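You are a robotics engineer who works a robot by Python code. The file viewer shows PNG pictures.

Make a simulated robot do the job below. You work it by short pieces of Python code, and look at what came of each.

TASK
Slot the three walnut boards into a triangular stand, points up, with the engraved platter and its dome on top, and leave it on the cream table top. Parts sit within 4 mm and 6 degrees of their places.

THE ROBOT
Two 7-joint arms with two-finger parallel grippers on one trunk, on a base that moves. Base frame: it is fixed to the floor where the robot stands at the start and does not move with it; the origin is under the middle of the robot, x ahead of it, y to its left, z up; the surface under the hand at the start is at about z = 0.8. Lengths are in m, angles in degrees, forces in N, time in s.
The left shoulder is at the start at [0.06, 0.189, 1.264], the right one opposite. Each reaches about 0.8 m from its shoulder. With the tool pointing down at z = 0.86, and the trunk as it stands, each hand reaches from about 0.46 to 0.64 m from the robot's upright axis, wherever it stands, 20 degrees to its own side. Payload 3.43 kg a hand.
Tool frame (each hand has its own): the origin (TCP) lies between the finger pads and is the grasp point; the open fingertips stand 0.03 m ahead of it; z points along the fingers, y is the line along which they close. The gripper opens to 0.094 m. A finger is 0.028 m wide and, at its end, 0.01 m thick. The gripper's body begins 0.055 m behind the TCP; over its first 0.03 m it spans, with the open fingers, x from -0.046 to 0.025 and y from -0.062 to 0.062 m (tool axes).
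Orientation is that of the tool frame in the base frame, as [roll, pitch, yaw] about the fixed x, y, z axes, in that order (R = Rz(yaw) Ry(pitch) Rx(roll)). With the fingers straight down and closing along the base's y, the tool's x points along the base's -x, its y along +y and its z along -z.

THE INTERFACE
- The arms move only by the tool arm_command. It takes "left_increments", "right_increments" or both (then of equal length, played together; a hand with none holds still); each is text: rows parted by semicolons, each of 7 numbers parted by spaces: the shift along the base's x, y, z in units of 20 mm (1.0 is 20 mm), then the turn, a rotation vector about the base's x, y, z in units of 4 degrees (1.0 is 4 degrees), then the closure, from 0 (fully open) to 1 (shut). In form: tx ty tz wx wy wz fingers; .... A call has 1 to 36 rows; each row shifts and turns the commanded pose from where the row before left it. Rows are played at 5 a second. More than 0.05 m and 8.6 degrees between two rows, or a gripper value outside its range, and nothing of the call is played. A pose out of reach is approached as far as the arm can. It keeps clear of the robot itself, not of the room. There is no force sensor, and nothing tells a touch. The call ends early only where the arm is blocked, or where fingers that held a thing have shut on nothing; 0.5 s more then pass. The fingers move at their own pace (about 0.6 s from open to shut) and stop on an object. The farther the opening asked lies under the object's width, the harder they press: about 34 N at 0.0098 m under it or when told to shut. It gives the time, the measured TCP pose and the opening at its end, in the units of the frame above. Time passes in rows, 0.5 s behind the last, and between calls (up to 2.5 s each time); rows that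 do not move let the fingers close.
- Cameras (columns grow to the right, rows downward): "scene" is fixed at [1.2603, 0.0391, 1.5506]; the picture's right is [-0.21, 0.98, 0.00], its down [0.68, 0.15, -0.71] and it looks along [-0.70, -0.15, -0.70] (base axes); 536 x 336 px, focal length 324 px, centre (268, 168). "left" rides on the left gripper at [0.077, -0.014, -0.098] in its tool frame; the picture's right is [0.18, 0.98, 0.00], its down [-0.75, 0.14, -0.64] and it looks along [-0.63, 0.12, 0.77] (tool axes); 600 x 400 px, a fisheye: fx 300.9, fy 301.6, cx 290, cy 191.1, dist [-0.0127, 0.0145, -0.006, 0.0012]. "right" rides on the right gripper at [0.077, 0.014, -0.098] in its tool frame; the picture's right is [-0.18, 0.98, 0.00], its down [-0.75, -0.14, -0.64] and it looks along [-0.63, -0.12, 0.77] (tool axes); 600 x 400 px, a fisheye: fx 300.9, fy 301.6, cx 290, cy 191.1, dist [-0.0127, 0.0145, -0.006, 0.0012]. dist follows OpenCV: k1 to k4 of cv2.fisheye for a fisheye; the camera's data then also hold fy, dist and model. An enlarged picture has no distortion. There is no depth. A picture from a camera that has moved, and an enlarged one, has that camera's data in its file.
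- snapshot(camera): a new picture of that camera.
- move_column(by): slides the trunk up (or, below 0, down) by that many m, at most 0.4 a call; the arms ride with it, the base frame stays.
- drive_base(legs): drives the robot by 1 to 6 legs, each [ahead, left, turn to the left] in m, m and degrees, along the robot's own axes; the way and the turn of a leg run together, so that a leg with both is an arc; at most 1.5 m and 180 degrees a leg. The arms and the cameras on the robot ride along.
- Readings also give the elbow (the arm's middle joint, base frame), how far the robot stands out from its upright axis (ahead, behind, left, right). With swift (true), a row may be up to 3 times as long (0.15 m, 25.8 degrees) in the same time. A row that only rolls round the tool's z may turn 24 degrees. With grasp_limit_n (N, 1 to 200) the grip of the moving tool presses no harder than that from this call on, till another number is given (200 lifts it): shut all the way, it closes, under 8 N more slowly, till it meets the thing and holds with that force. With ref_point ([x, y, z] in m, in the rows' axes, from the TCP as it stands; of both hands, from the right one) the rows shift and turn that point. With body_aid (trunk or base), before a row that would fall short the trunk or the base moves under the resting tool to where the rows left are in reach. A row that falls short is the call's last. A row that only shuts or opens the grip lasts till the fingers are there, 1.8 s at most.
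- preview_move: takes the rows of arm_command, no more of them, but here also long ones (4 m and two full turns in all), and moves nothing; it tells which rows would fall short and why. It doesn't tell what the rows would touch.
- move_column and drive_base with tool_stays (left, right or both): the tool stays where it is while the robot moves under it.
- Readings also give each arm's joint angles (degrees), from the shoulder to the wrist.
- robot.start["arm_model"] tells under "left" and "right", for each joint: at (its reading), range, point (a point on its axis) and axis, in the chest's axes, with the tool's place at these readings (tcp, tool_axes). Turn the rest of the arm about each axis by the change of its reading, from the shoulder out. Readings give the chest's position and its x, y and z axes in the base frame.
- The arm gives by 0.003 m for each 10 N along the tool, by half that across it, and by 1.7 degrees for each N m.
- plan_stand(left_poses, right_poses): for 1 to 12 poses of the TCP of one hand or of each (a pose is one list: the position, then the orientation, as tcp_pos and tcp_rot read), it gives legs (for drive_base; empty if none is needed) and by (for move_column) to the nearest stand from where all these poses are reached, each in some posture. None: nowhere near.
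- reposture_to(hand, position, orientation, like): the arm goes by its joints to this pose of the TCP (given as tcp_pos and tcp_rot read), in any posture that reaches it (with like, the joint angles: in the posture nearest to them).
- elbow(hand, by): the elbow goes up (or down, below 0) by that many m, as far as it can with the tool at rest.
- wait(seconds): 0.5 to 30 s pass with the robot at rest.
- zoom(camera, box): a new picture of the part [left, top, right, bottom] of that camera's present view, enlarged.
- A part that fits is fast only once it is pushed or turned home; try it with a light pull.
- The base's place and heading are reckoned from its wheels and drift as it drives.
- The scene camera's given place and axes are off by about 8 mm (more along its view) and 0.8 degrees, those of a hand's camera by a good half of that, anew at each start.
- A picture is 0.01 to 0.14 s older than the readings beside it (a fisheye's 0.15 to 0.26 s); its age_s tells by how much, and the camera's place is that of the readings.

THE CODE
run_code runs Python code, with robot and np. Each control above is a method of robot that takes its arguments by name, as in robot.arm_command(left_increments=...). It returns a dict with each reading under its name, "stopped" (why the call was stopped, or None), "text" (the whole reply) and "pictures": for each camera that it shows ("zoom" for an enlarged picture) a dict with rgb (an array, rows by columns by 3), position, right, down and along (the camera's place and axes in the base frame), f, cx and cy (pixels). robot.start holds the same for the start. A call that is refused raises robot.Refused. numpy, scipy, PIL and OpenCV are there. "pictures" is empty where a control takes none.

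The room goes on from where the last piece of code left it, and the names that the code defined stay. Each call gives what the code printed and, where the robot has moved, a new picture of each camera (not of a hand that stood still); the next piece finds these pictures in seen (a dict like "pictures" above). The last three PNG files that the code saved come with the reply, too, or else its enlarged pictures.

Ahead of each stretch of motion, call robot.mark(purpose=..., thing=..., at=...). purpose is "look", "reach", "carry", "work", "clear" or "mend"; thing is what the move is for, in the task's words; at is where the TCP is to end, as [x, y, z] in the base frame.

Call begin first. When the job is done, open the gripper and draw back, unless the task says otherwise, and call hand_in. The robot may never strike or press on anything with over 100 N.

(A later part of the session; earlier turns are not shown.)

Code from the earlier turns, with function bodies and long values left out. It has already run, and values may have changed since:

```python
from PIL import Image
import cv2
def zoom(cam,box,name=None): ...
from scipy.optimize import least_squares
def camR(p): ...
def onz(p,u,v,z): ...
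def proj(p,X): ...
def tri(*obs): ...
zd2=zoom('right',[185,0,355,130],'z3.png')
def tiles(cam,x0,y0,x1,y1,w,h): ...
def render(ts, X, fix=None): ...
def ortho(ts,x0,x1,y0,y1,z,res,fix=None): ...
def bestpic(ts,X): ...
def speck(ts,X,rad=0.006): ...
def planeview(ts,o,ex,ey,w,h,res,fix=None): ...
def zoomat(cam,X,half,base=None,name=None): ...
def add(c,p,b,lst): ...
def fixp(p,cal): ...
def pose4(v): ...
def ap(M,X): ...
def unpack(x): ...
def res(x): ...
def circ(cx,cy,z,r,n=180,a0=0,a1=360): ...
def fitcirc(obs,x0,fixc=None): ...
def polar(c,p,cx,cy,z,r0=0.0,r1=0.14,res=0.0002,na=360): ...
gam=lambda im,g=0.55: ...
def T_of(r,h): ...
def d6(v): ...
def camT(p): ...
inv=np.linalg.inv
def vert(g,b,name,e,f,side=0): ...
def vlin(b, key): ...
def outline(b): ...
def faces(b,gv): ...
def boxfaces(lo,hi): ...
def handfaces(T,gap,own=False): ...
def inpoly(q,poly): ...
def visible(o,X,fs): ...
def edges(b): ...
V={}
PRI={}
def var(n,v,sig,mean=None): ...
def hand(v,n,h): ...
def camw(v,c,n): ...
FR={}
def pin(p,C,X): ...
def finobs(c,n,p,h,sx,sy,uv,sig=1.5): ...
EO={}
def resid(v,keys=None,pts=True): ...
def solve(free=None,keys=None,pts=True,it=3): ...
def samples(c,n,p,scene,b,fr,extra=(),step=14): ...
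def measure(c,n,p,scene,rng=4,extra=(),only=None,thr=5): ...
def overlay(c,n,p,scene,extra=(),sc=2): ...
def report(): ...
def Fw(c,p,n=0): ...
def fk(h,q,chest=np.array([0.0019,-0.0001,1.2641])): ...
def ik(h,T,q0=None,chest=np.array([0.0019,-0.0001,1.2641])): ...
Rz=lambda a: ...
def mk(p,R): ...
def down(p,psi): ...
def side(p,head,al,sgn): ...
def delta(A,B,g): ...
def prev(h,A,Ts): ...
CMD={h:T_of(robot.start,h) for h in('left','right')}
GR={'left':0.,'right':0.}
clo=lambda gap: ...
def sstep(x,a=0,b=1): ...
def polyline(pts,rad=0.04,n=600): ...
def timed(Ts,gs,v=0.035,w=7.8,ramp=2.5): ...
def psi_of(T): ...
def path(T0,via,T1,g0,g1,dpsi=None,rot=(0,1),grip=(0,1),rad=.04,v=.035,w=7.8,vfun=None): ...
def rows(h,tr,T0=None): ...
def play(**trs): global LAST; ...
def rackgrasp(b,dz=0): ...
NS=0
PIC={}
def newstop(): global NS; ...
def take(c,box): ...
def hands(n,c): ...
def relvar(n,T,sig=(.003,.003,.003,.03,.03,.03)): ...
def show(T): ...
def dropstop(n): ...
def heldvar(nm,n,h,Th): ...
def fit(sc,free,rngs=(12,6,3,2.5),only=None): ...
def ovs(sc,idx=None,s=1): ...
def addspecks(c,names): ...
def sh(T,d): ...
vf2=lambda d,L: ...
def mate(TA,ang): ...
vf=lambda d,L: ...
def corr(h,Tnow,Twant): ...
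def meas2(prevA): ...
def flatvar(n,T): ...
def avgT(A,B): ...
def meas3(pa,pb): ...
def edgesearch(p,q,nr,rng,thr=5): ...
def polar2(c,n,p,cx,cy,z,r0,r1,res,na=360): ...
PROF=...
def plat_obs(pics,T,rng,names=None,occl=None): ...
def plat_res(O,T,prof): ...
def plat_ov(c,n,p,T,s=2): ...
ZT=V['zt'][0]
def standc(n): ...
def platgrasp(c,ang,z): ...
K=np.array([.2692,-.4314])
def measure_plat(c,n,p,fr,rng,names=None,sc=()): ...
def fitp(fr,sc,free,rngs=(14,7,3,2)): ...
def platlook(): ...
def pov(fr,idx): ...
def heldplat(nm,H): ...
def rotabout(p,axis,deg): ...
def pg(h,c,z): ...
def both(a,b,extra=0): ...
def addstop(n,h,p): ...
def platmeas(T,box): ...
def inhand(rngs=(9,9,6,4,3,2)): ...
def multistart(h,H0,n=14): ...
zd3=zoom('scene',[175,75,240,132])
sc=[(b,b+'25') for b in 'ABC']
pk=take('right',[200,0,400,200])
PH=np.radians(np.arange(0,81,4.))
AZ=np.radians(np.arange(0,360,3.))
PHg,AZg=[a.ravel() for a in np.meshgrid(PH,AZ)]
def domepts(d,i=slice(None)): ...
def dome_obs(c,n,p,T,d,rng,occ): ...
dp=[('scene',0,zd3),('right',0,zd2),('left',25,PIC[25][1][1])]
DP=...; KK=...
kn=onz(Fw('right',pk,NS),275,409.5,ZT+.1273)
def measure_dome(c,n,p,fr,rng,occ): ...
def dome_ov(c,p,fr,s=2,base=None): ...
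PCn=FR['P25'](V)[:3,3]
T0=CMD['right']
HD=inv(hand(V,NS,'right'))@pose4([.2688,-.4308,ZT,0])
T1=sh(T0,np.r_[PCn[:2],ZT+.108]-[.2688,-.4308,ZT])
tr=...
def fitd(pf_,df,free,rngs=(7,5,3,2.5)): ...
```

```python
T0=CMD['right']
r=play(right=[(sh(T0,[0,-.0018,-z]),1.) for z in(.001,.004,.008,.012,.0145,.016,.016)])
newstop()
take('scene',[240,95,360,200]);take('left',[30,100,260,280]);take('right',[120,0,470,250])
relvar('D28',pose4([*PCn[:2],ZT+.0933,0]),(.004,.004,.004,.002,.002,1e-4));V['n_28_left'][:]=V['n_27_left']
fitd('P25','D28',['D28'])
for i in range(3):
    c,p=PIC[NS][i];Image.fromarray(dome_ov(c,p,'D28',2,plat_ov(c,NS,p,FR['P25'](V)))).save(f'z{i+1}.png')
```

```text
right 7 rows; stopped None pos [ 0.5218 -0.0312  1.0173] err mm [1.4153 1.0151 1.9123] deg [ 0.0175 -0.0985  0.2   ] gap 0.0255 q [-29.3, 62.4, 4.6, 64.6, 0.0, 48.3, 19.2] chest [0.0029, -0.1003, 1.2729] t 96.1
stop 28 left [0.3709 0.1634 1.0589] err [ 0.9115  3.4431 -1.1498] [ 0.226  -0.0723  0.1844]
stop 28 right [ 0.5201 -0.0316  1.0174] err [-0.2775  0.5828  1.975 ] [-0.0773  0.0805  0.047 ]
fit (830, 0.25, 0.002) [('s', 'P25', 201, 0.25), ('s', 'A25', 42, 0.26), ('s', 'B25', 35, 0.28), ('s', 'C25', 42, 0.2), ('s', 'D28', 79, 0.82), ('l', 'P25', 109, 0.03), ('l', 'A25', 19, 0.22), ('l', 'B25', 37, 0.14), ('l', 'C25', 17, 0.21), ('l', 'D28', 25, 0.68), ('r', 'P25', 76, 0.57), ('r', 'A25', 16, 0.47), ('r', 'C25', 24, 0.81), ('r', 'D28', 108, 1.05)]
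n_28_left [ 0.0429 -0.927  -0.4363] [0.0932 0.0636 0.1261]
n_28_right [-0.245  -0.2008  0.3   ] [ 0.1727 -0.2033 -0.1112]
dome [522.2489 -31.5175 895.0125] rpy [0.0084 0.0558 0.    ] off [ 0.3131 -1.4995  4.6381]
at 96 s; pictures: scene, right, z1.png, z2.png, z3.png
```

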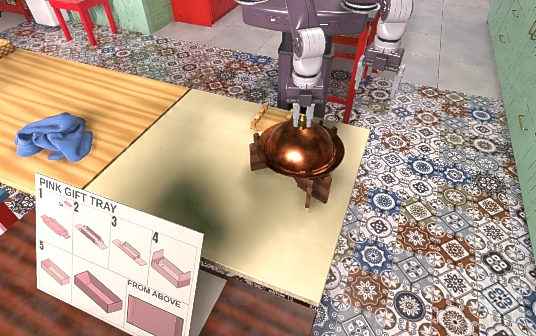

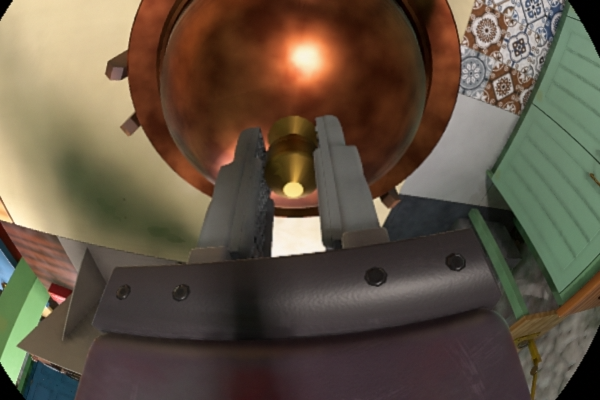

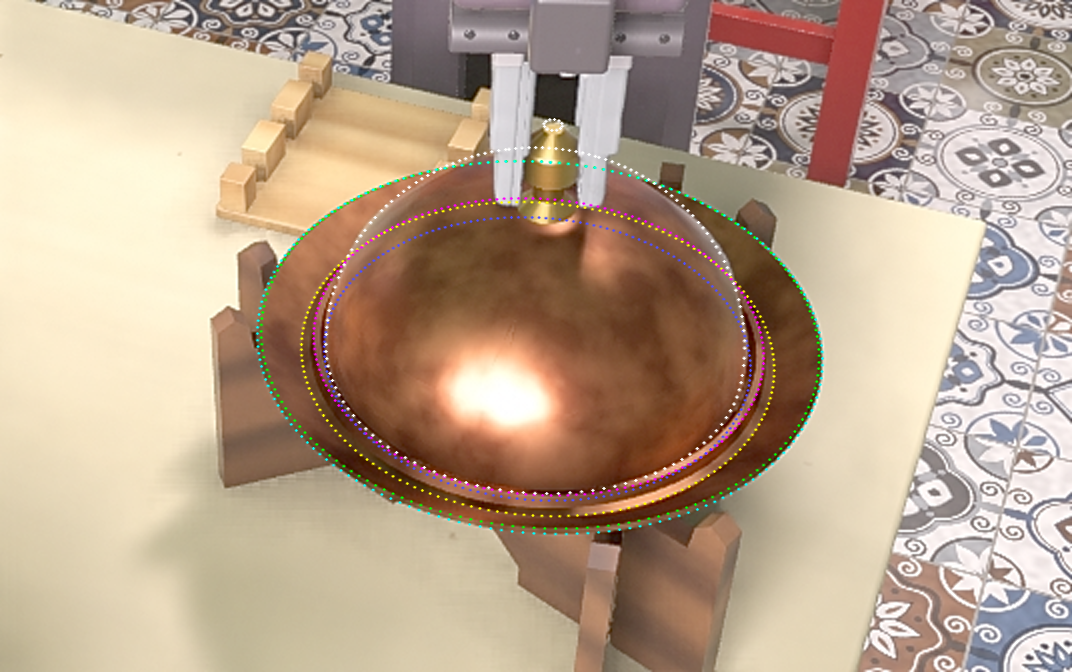

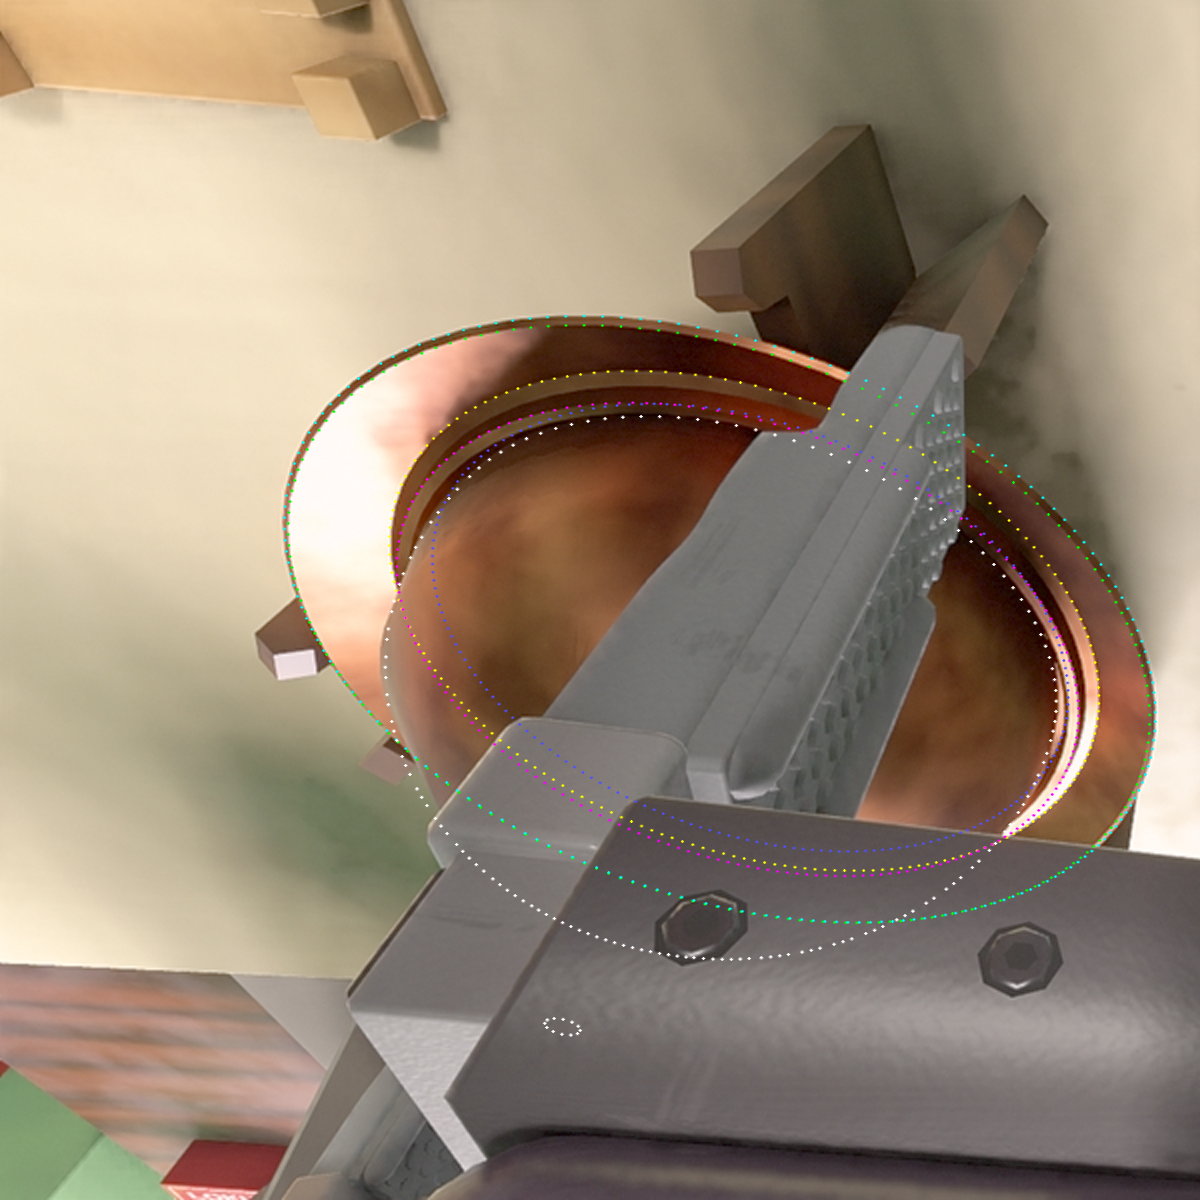

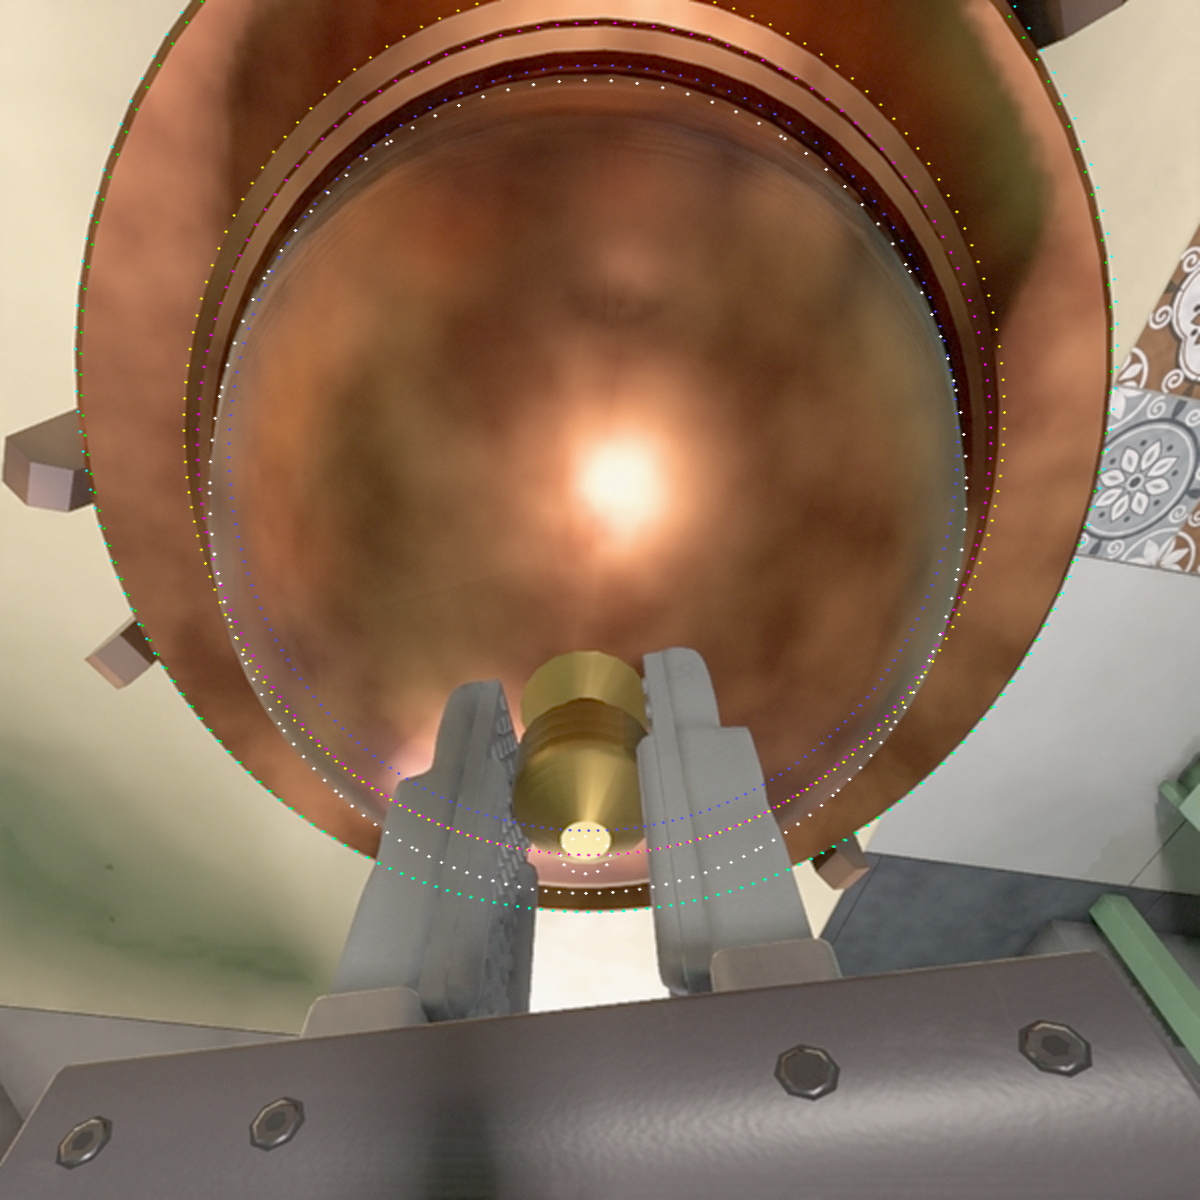

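```python
TRp=down([.38,-.21,1.11],10)
robot.mark(purpose='clear',thing='dome',at=list(TRp[:3,3]))
T0=CMD['right']
r=play(right=[(T0,clo(.06))]);assert r['right_finger_gap']>.05
tr=path(T0,[T0[:3,3]+[-.008,-.002,.06]],TRp,clo(.06),0,grip=(0,.6),rad=[.022],vfun=vf2)
r=play(right=tr+[tr[-1]]*2)
newstop()
take('scene',[240,100,360,212]);take('left',[30,100,260,280]);take('right',[300,70,540,260])
for b in 'ABC': relvar(b+'29',FR[b+'25'](V),(.002,.002,.002,.01,.01,.02))
sc=[(b,b+'29') for b in 'ABC']
relvar('P29',FR['P25'](V),(.003,.003,.002,.02,.02,1e-4));relvar('D29',pose4([.5215,-.0315,ZT+.0933,0]),(.004,.004,.004,.002,.002,1e-4));V['n_29_left'][:]=V['n_28_left']
fitd('P29','D29',['D29','P29','A29','B29','C29'])
for f in('A29','B29','C29','P29'): print(f,show(FR[f](V)))
print('B vs A',show(inv(mate(FR['A29'](V),-120))@FR['B29'](V)));print('C vs A',show(inv(mate(FR['A29'](V),120))@FR['C29'](V)));print('platter off',(FR['P29'](V)[:3,3]-standc(29))*1000)
Image.fromarray(PIC[NS][0][1]['rgb']).resize((1608,1008),Image.BICUBIC).save('z1.png')
Image.fromarray(gam(PIC[NS][2][1]['rgb'],.75)).resize((1200,1200),Image.BICUBIC).save('z2.png')
kz=zoom('scene',[280,100,330,140]);im=cv2.resize(kz['rgb'],None,fx=2,fy=2,interpolation=cv2.INTER_CUBIC)
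for z,rr in((.1273,.004),(.084,.0137)):
    for u,v in pin(kz,camw(V,'scene',NS),circ(*standc(29)[:2],ZT+.093+z,rr,20))*2: cv2.circle(im,(int(u),int(v)),1,(0,255,0),-1)
Image.fromarray(im).save('z3.png')
```

```text
right 1 rows; stopped None pos [ 0.5199 -0.0308  1.0164] err mm [-0.4847  1.4151  1.0123] deg [-0.0985 -0.0175  0.2   ] gap 0.0601 q [-29.4, 62.5, 4.7, 64.6, 0.0, 48.3, 19.3] chest [0.0029, -0.1001, 1.2728] t 96.7
right 14 rows; stopped None pos [ 0.3811 -0.209   1.1117] err mm [1.1 1.  1.7] deg [-0.0347  0.197   0.    ] gap 0.0939 q [-14.2, 16.8, 18.5, 115.3, 0.1, 29.5, 4.1] chest [0.0021, -0.1011, 1.273] t 100.2
stop 29 left [0.3699 0.1628 1.0586] err [-0.1218  2.7555 -1.4476] [0.2027 0.0003 0.0764]
stop 29 right [ 0.3808 -0.2083  1.1108] err [0.8165 1.7389 0.8291] [-0.0855  0.2515  0.1094]
fit (925, 0.24, 0.006) [('s', 'P29', 198, 0.22), ('s', 'A29', 38, 0.23), ('s', 'B29', 44, 0.27), ('s', 'C29', 48, 0.2), ('s', 'D29', 97, 0.93), ('l', 'P29', 111, 0.03), ('l', 'A29', 22, 0.21), ('l', 'B29', 35, 0.13), ('l', 'C29', 17, 0.23), ('l', 'D29', 25, 0.89), ('r', 'P29', 145, 0.24), ('r', 'A29', 49, 0.33), ('r', 'B29', 29, 0.33), ('r', 'C29', 26, 0.08), ('r', 'D29', 41, 0.94)]
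n_29_left [-0.5391 -0.5287 -0.1192] [ 0.1217 -0.0216 -0.0216]
n_29_right [ 0.285  -0.6737 -1.0254] [ 0.0482 -0.0094 -0.0468]
dome [522.7985 -31.2002 895.3   ] rpy [0.0045 0.0314 0.    ] off [ 1.0708 -1.0825  5.2019]
A29 [478.4623 -54.574  799.677 ] rpy [-0.0265  0.1071 30.0805]
B29 [521.3417  18.7316 799.6813] rpy [ -0.0175  -0.1703 -90.1185]
C29 [564.3141 -54.3591 799.9911] rpy [ -0.0357  -0.0444 149.8013]
P29 [521.7277 -30.1177 890.0981] rpy [-0.1123  0.0067  1.7029]
B vs A [0.367  0.4823 0.1617] rpy [ 0.0618 -0.0935 -0.1992]
C vs A [-0.6906 -0.5069  0.4333] rpy [-0.1419 -0.0143 -0.2792]
platter off [ 0.3719 -0.1196 90.2843]
at 100 s; pictures: scene, right, z1.png, z2.png, z3.png
```

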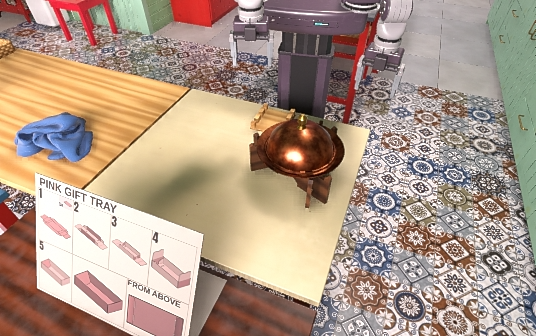

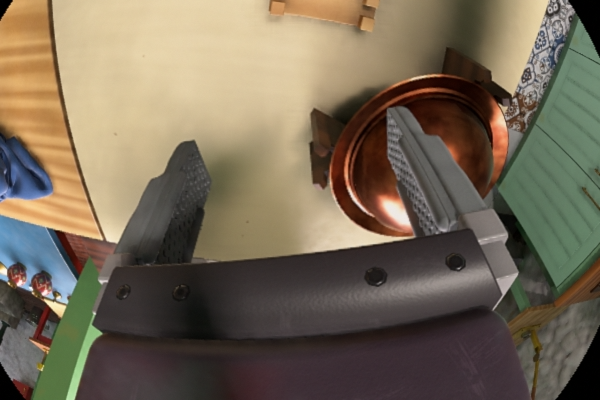

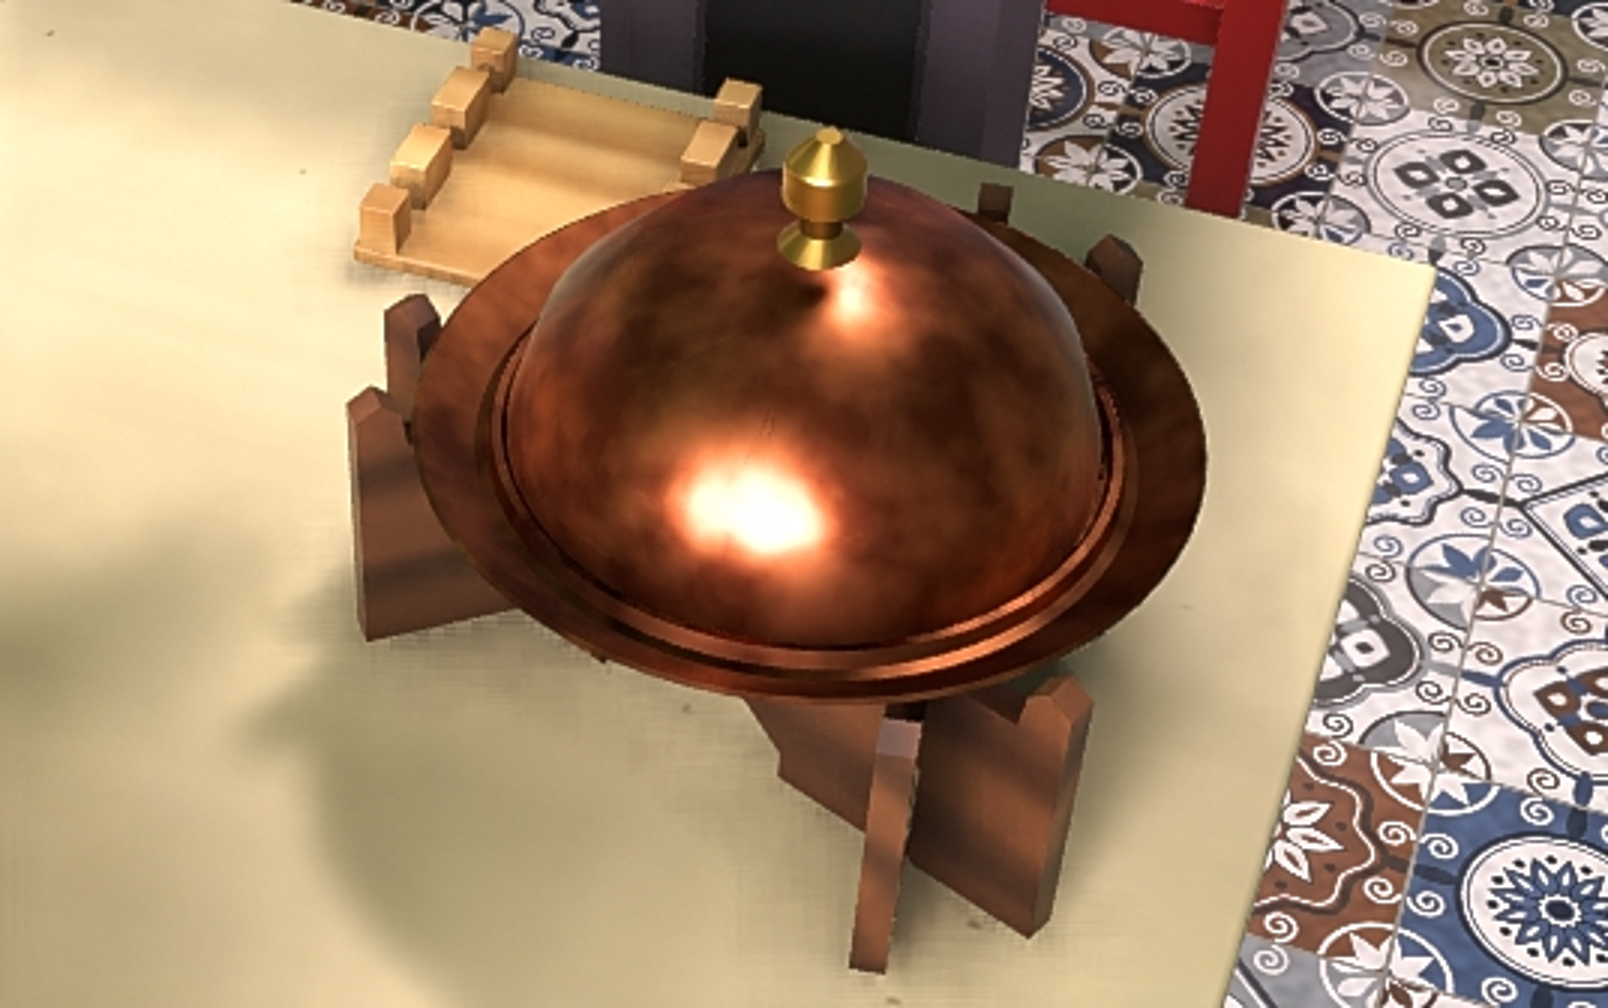

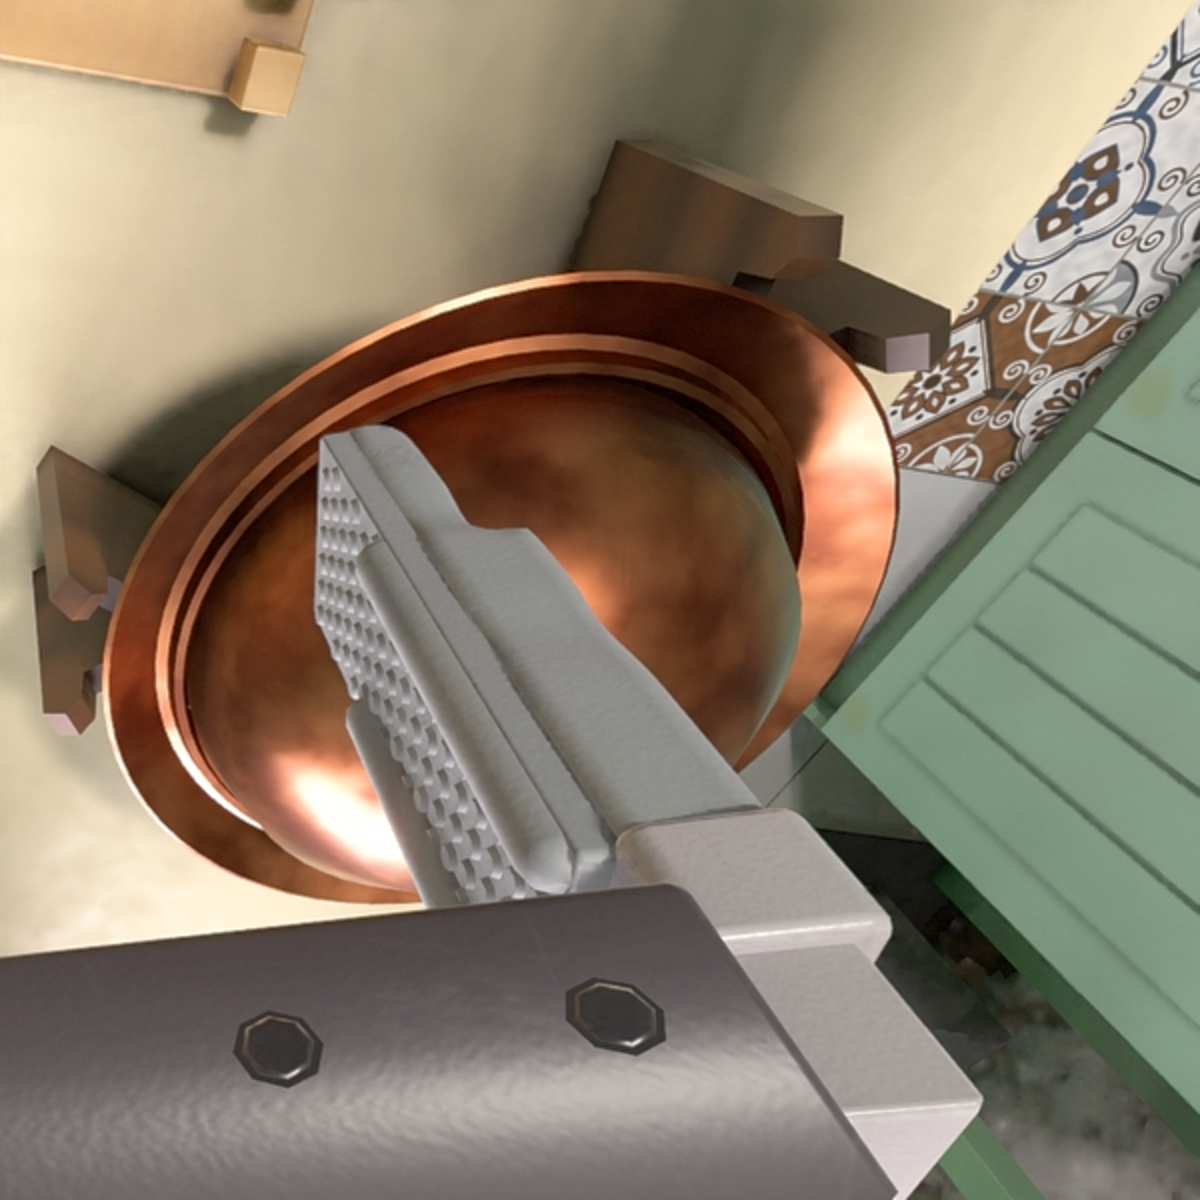

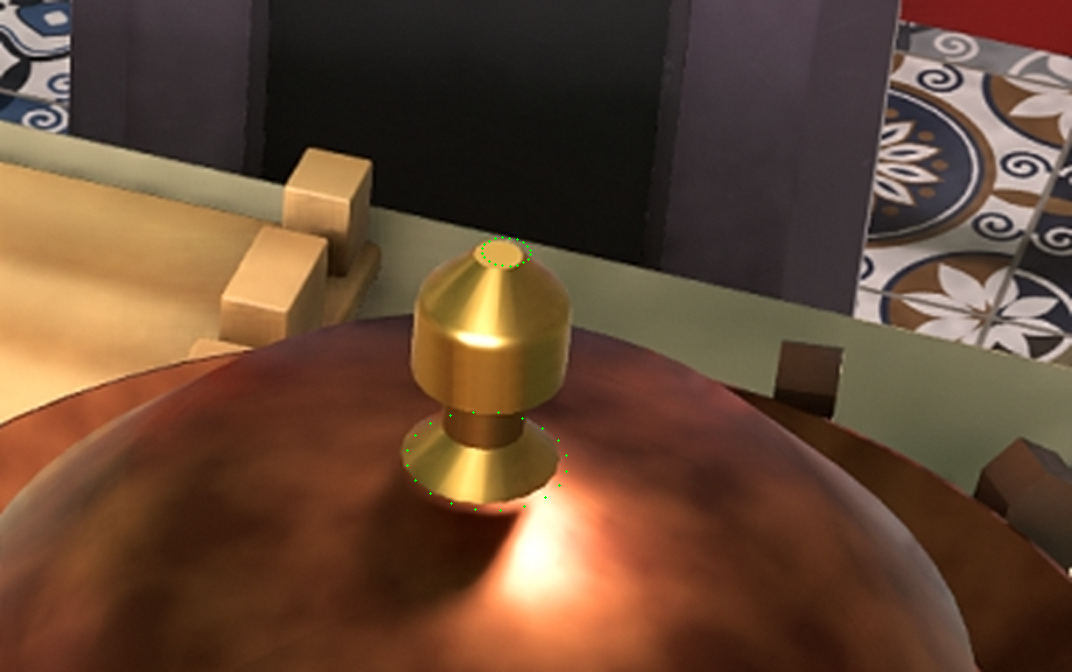

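Request:
hand_in()

```text
Handed in.
```

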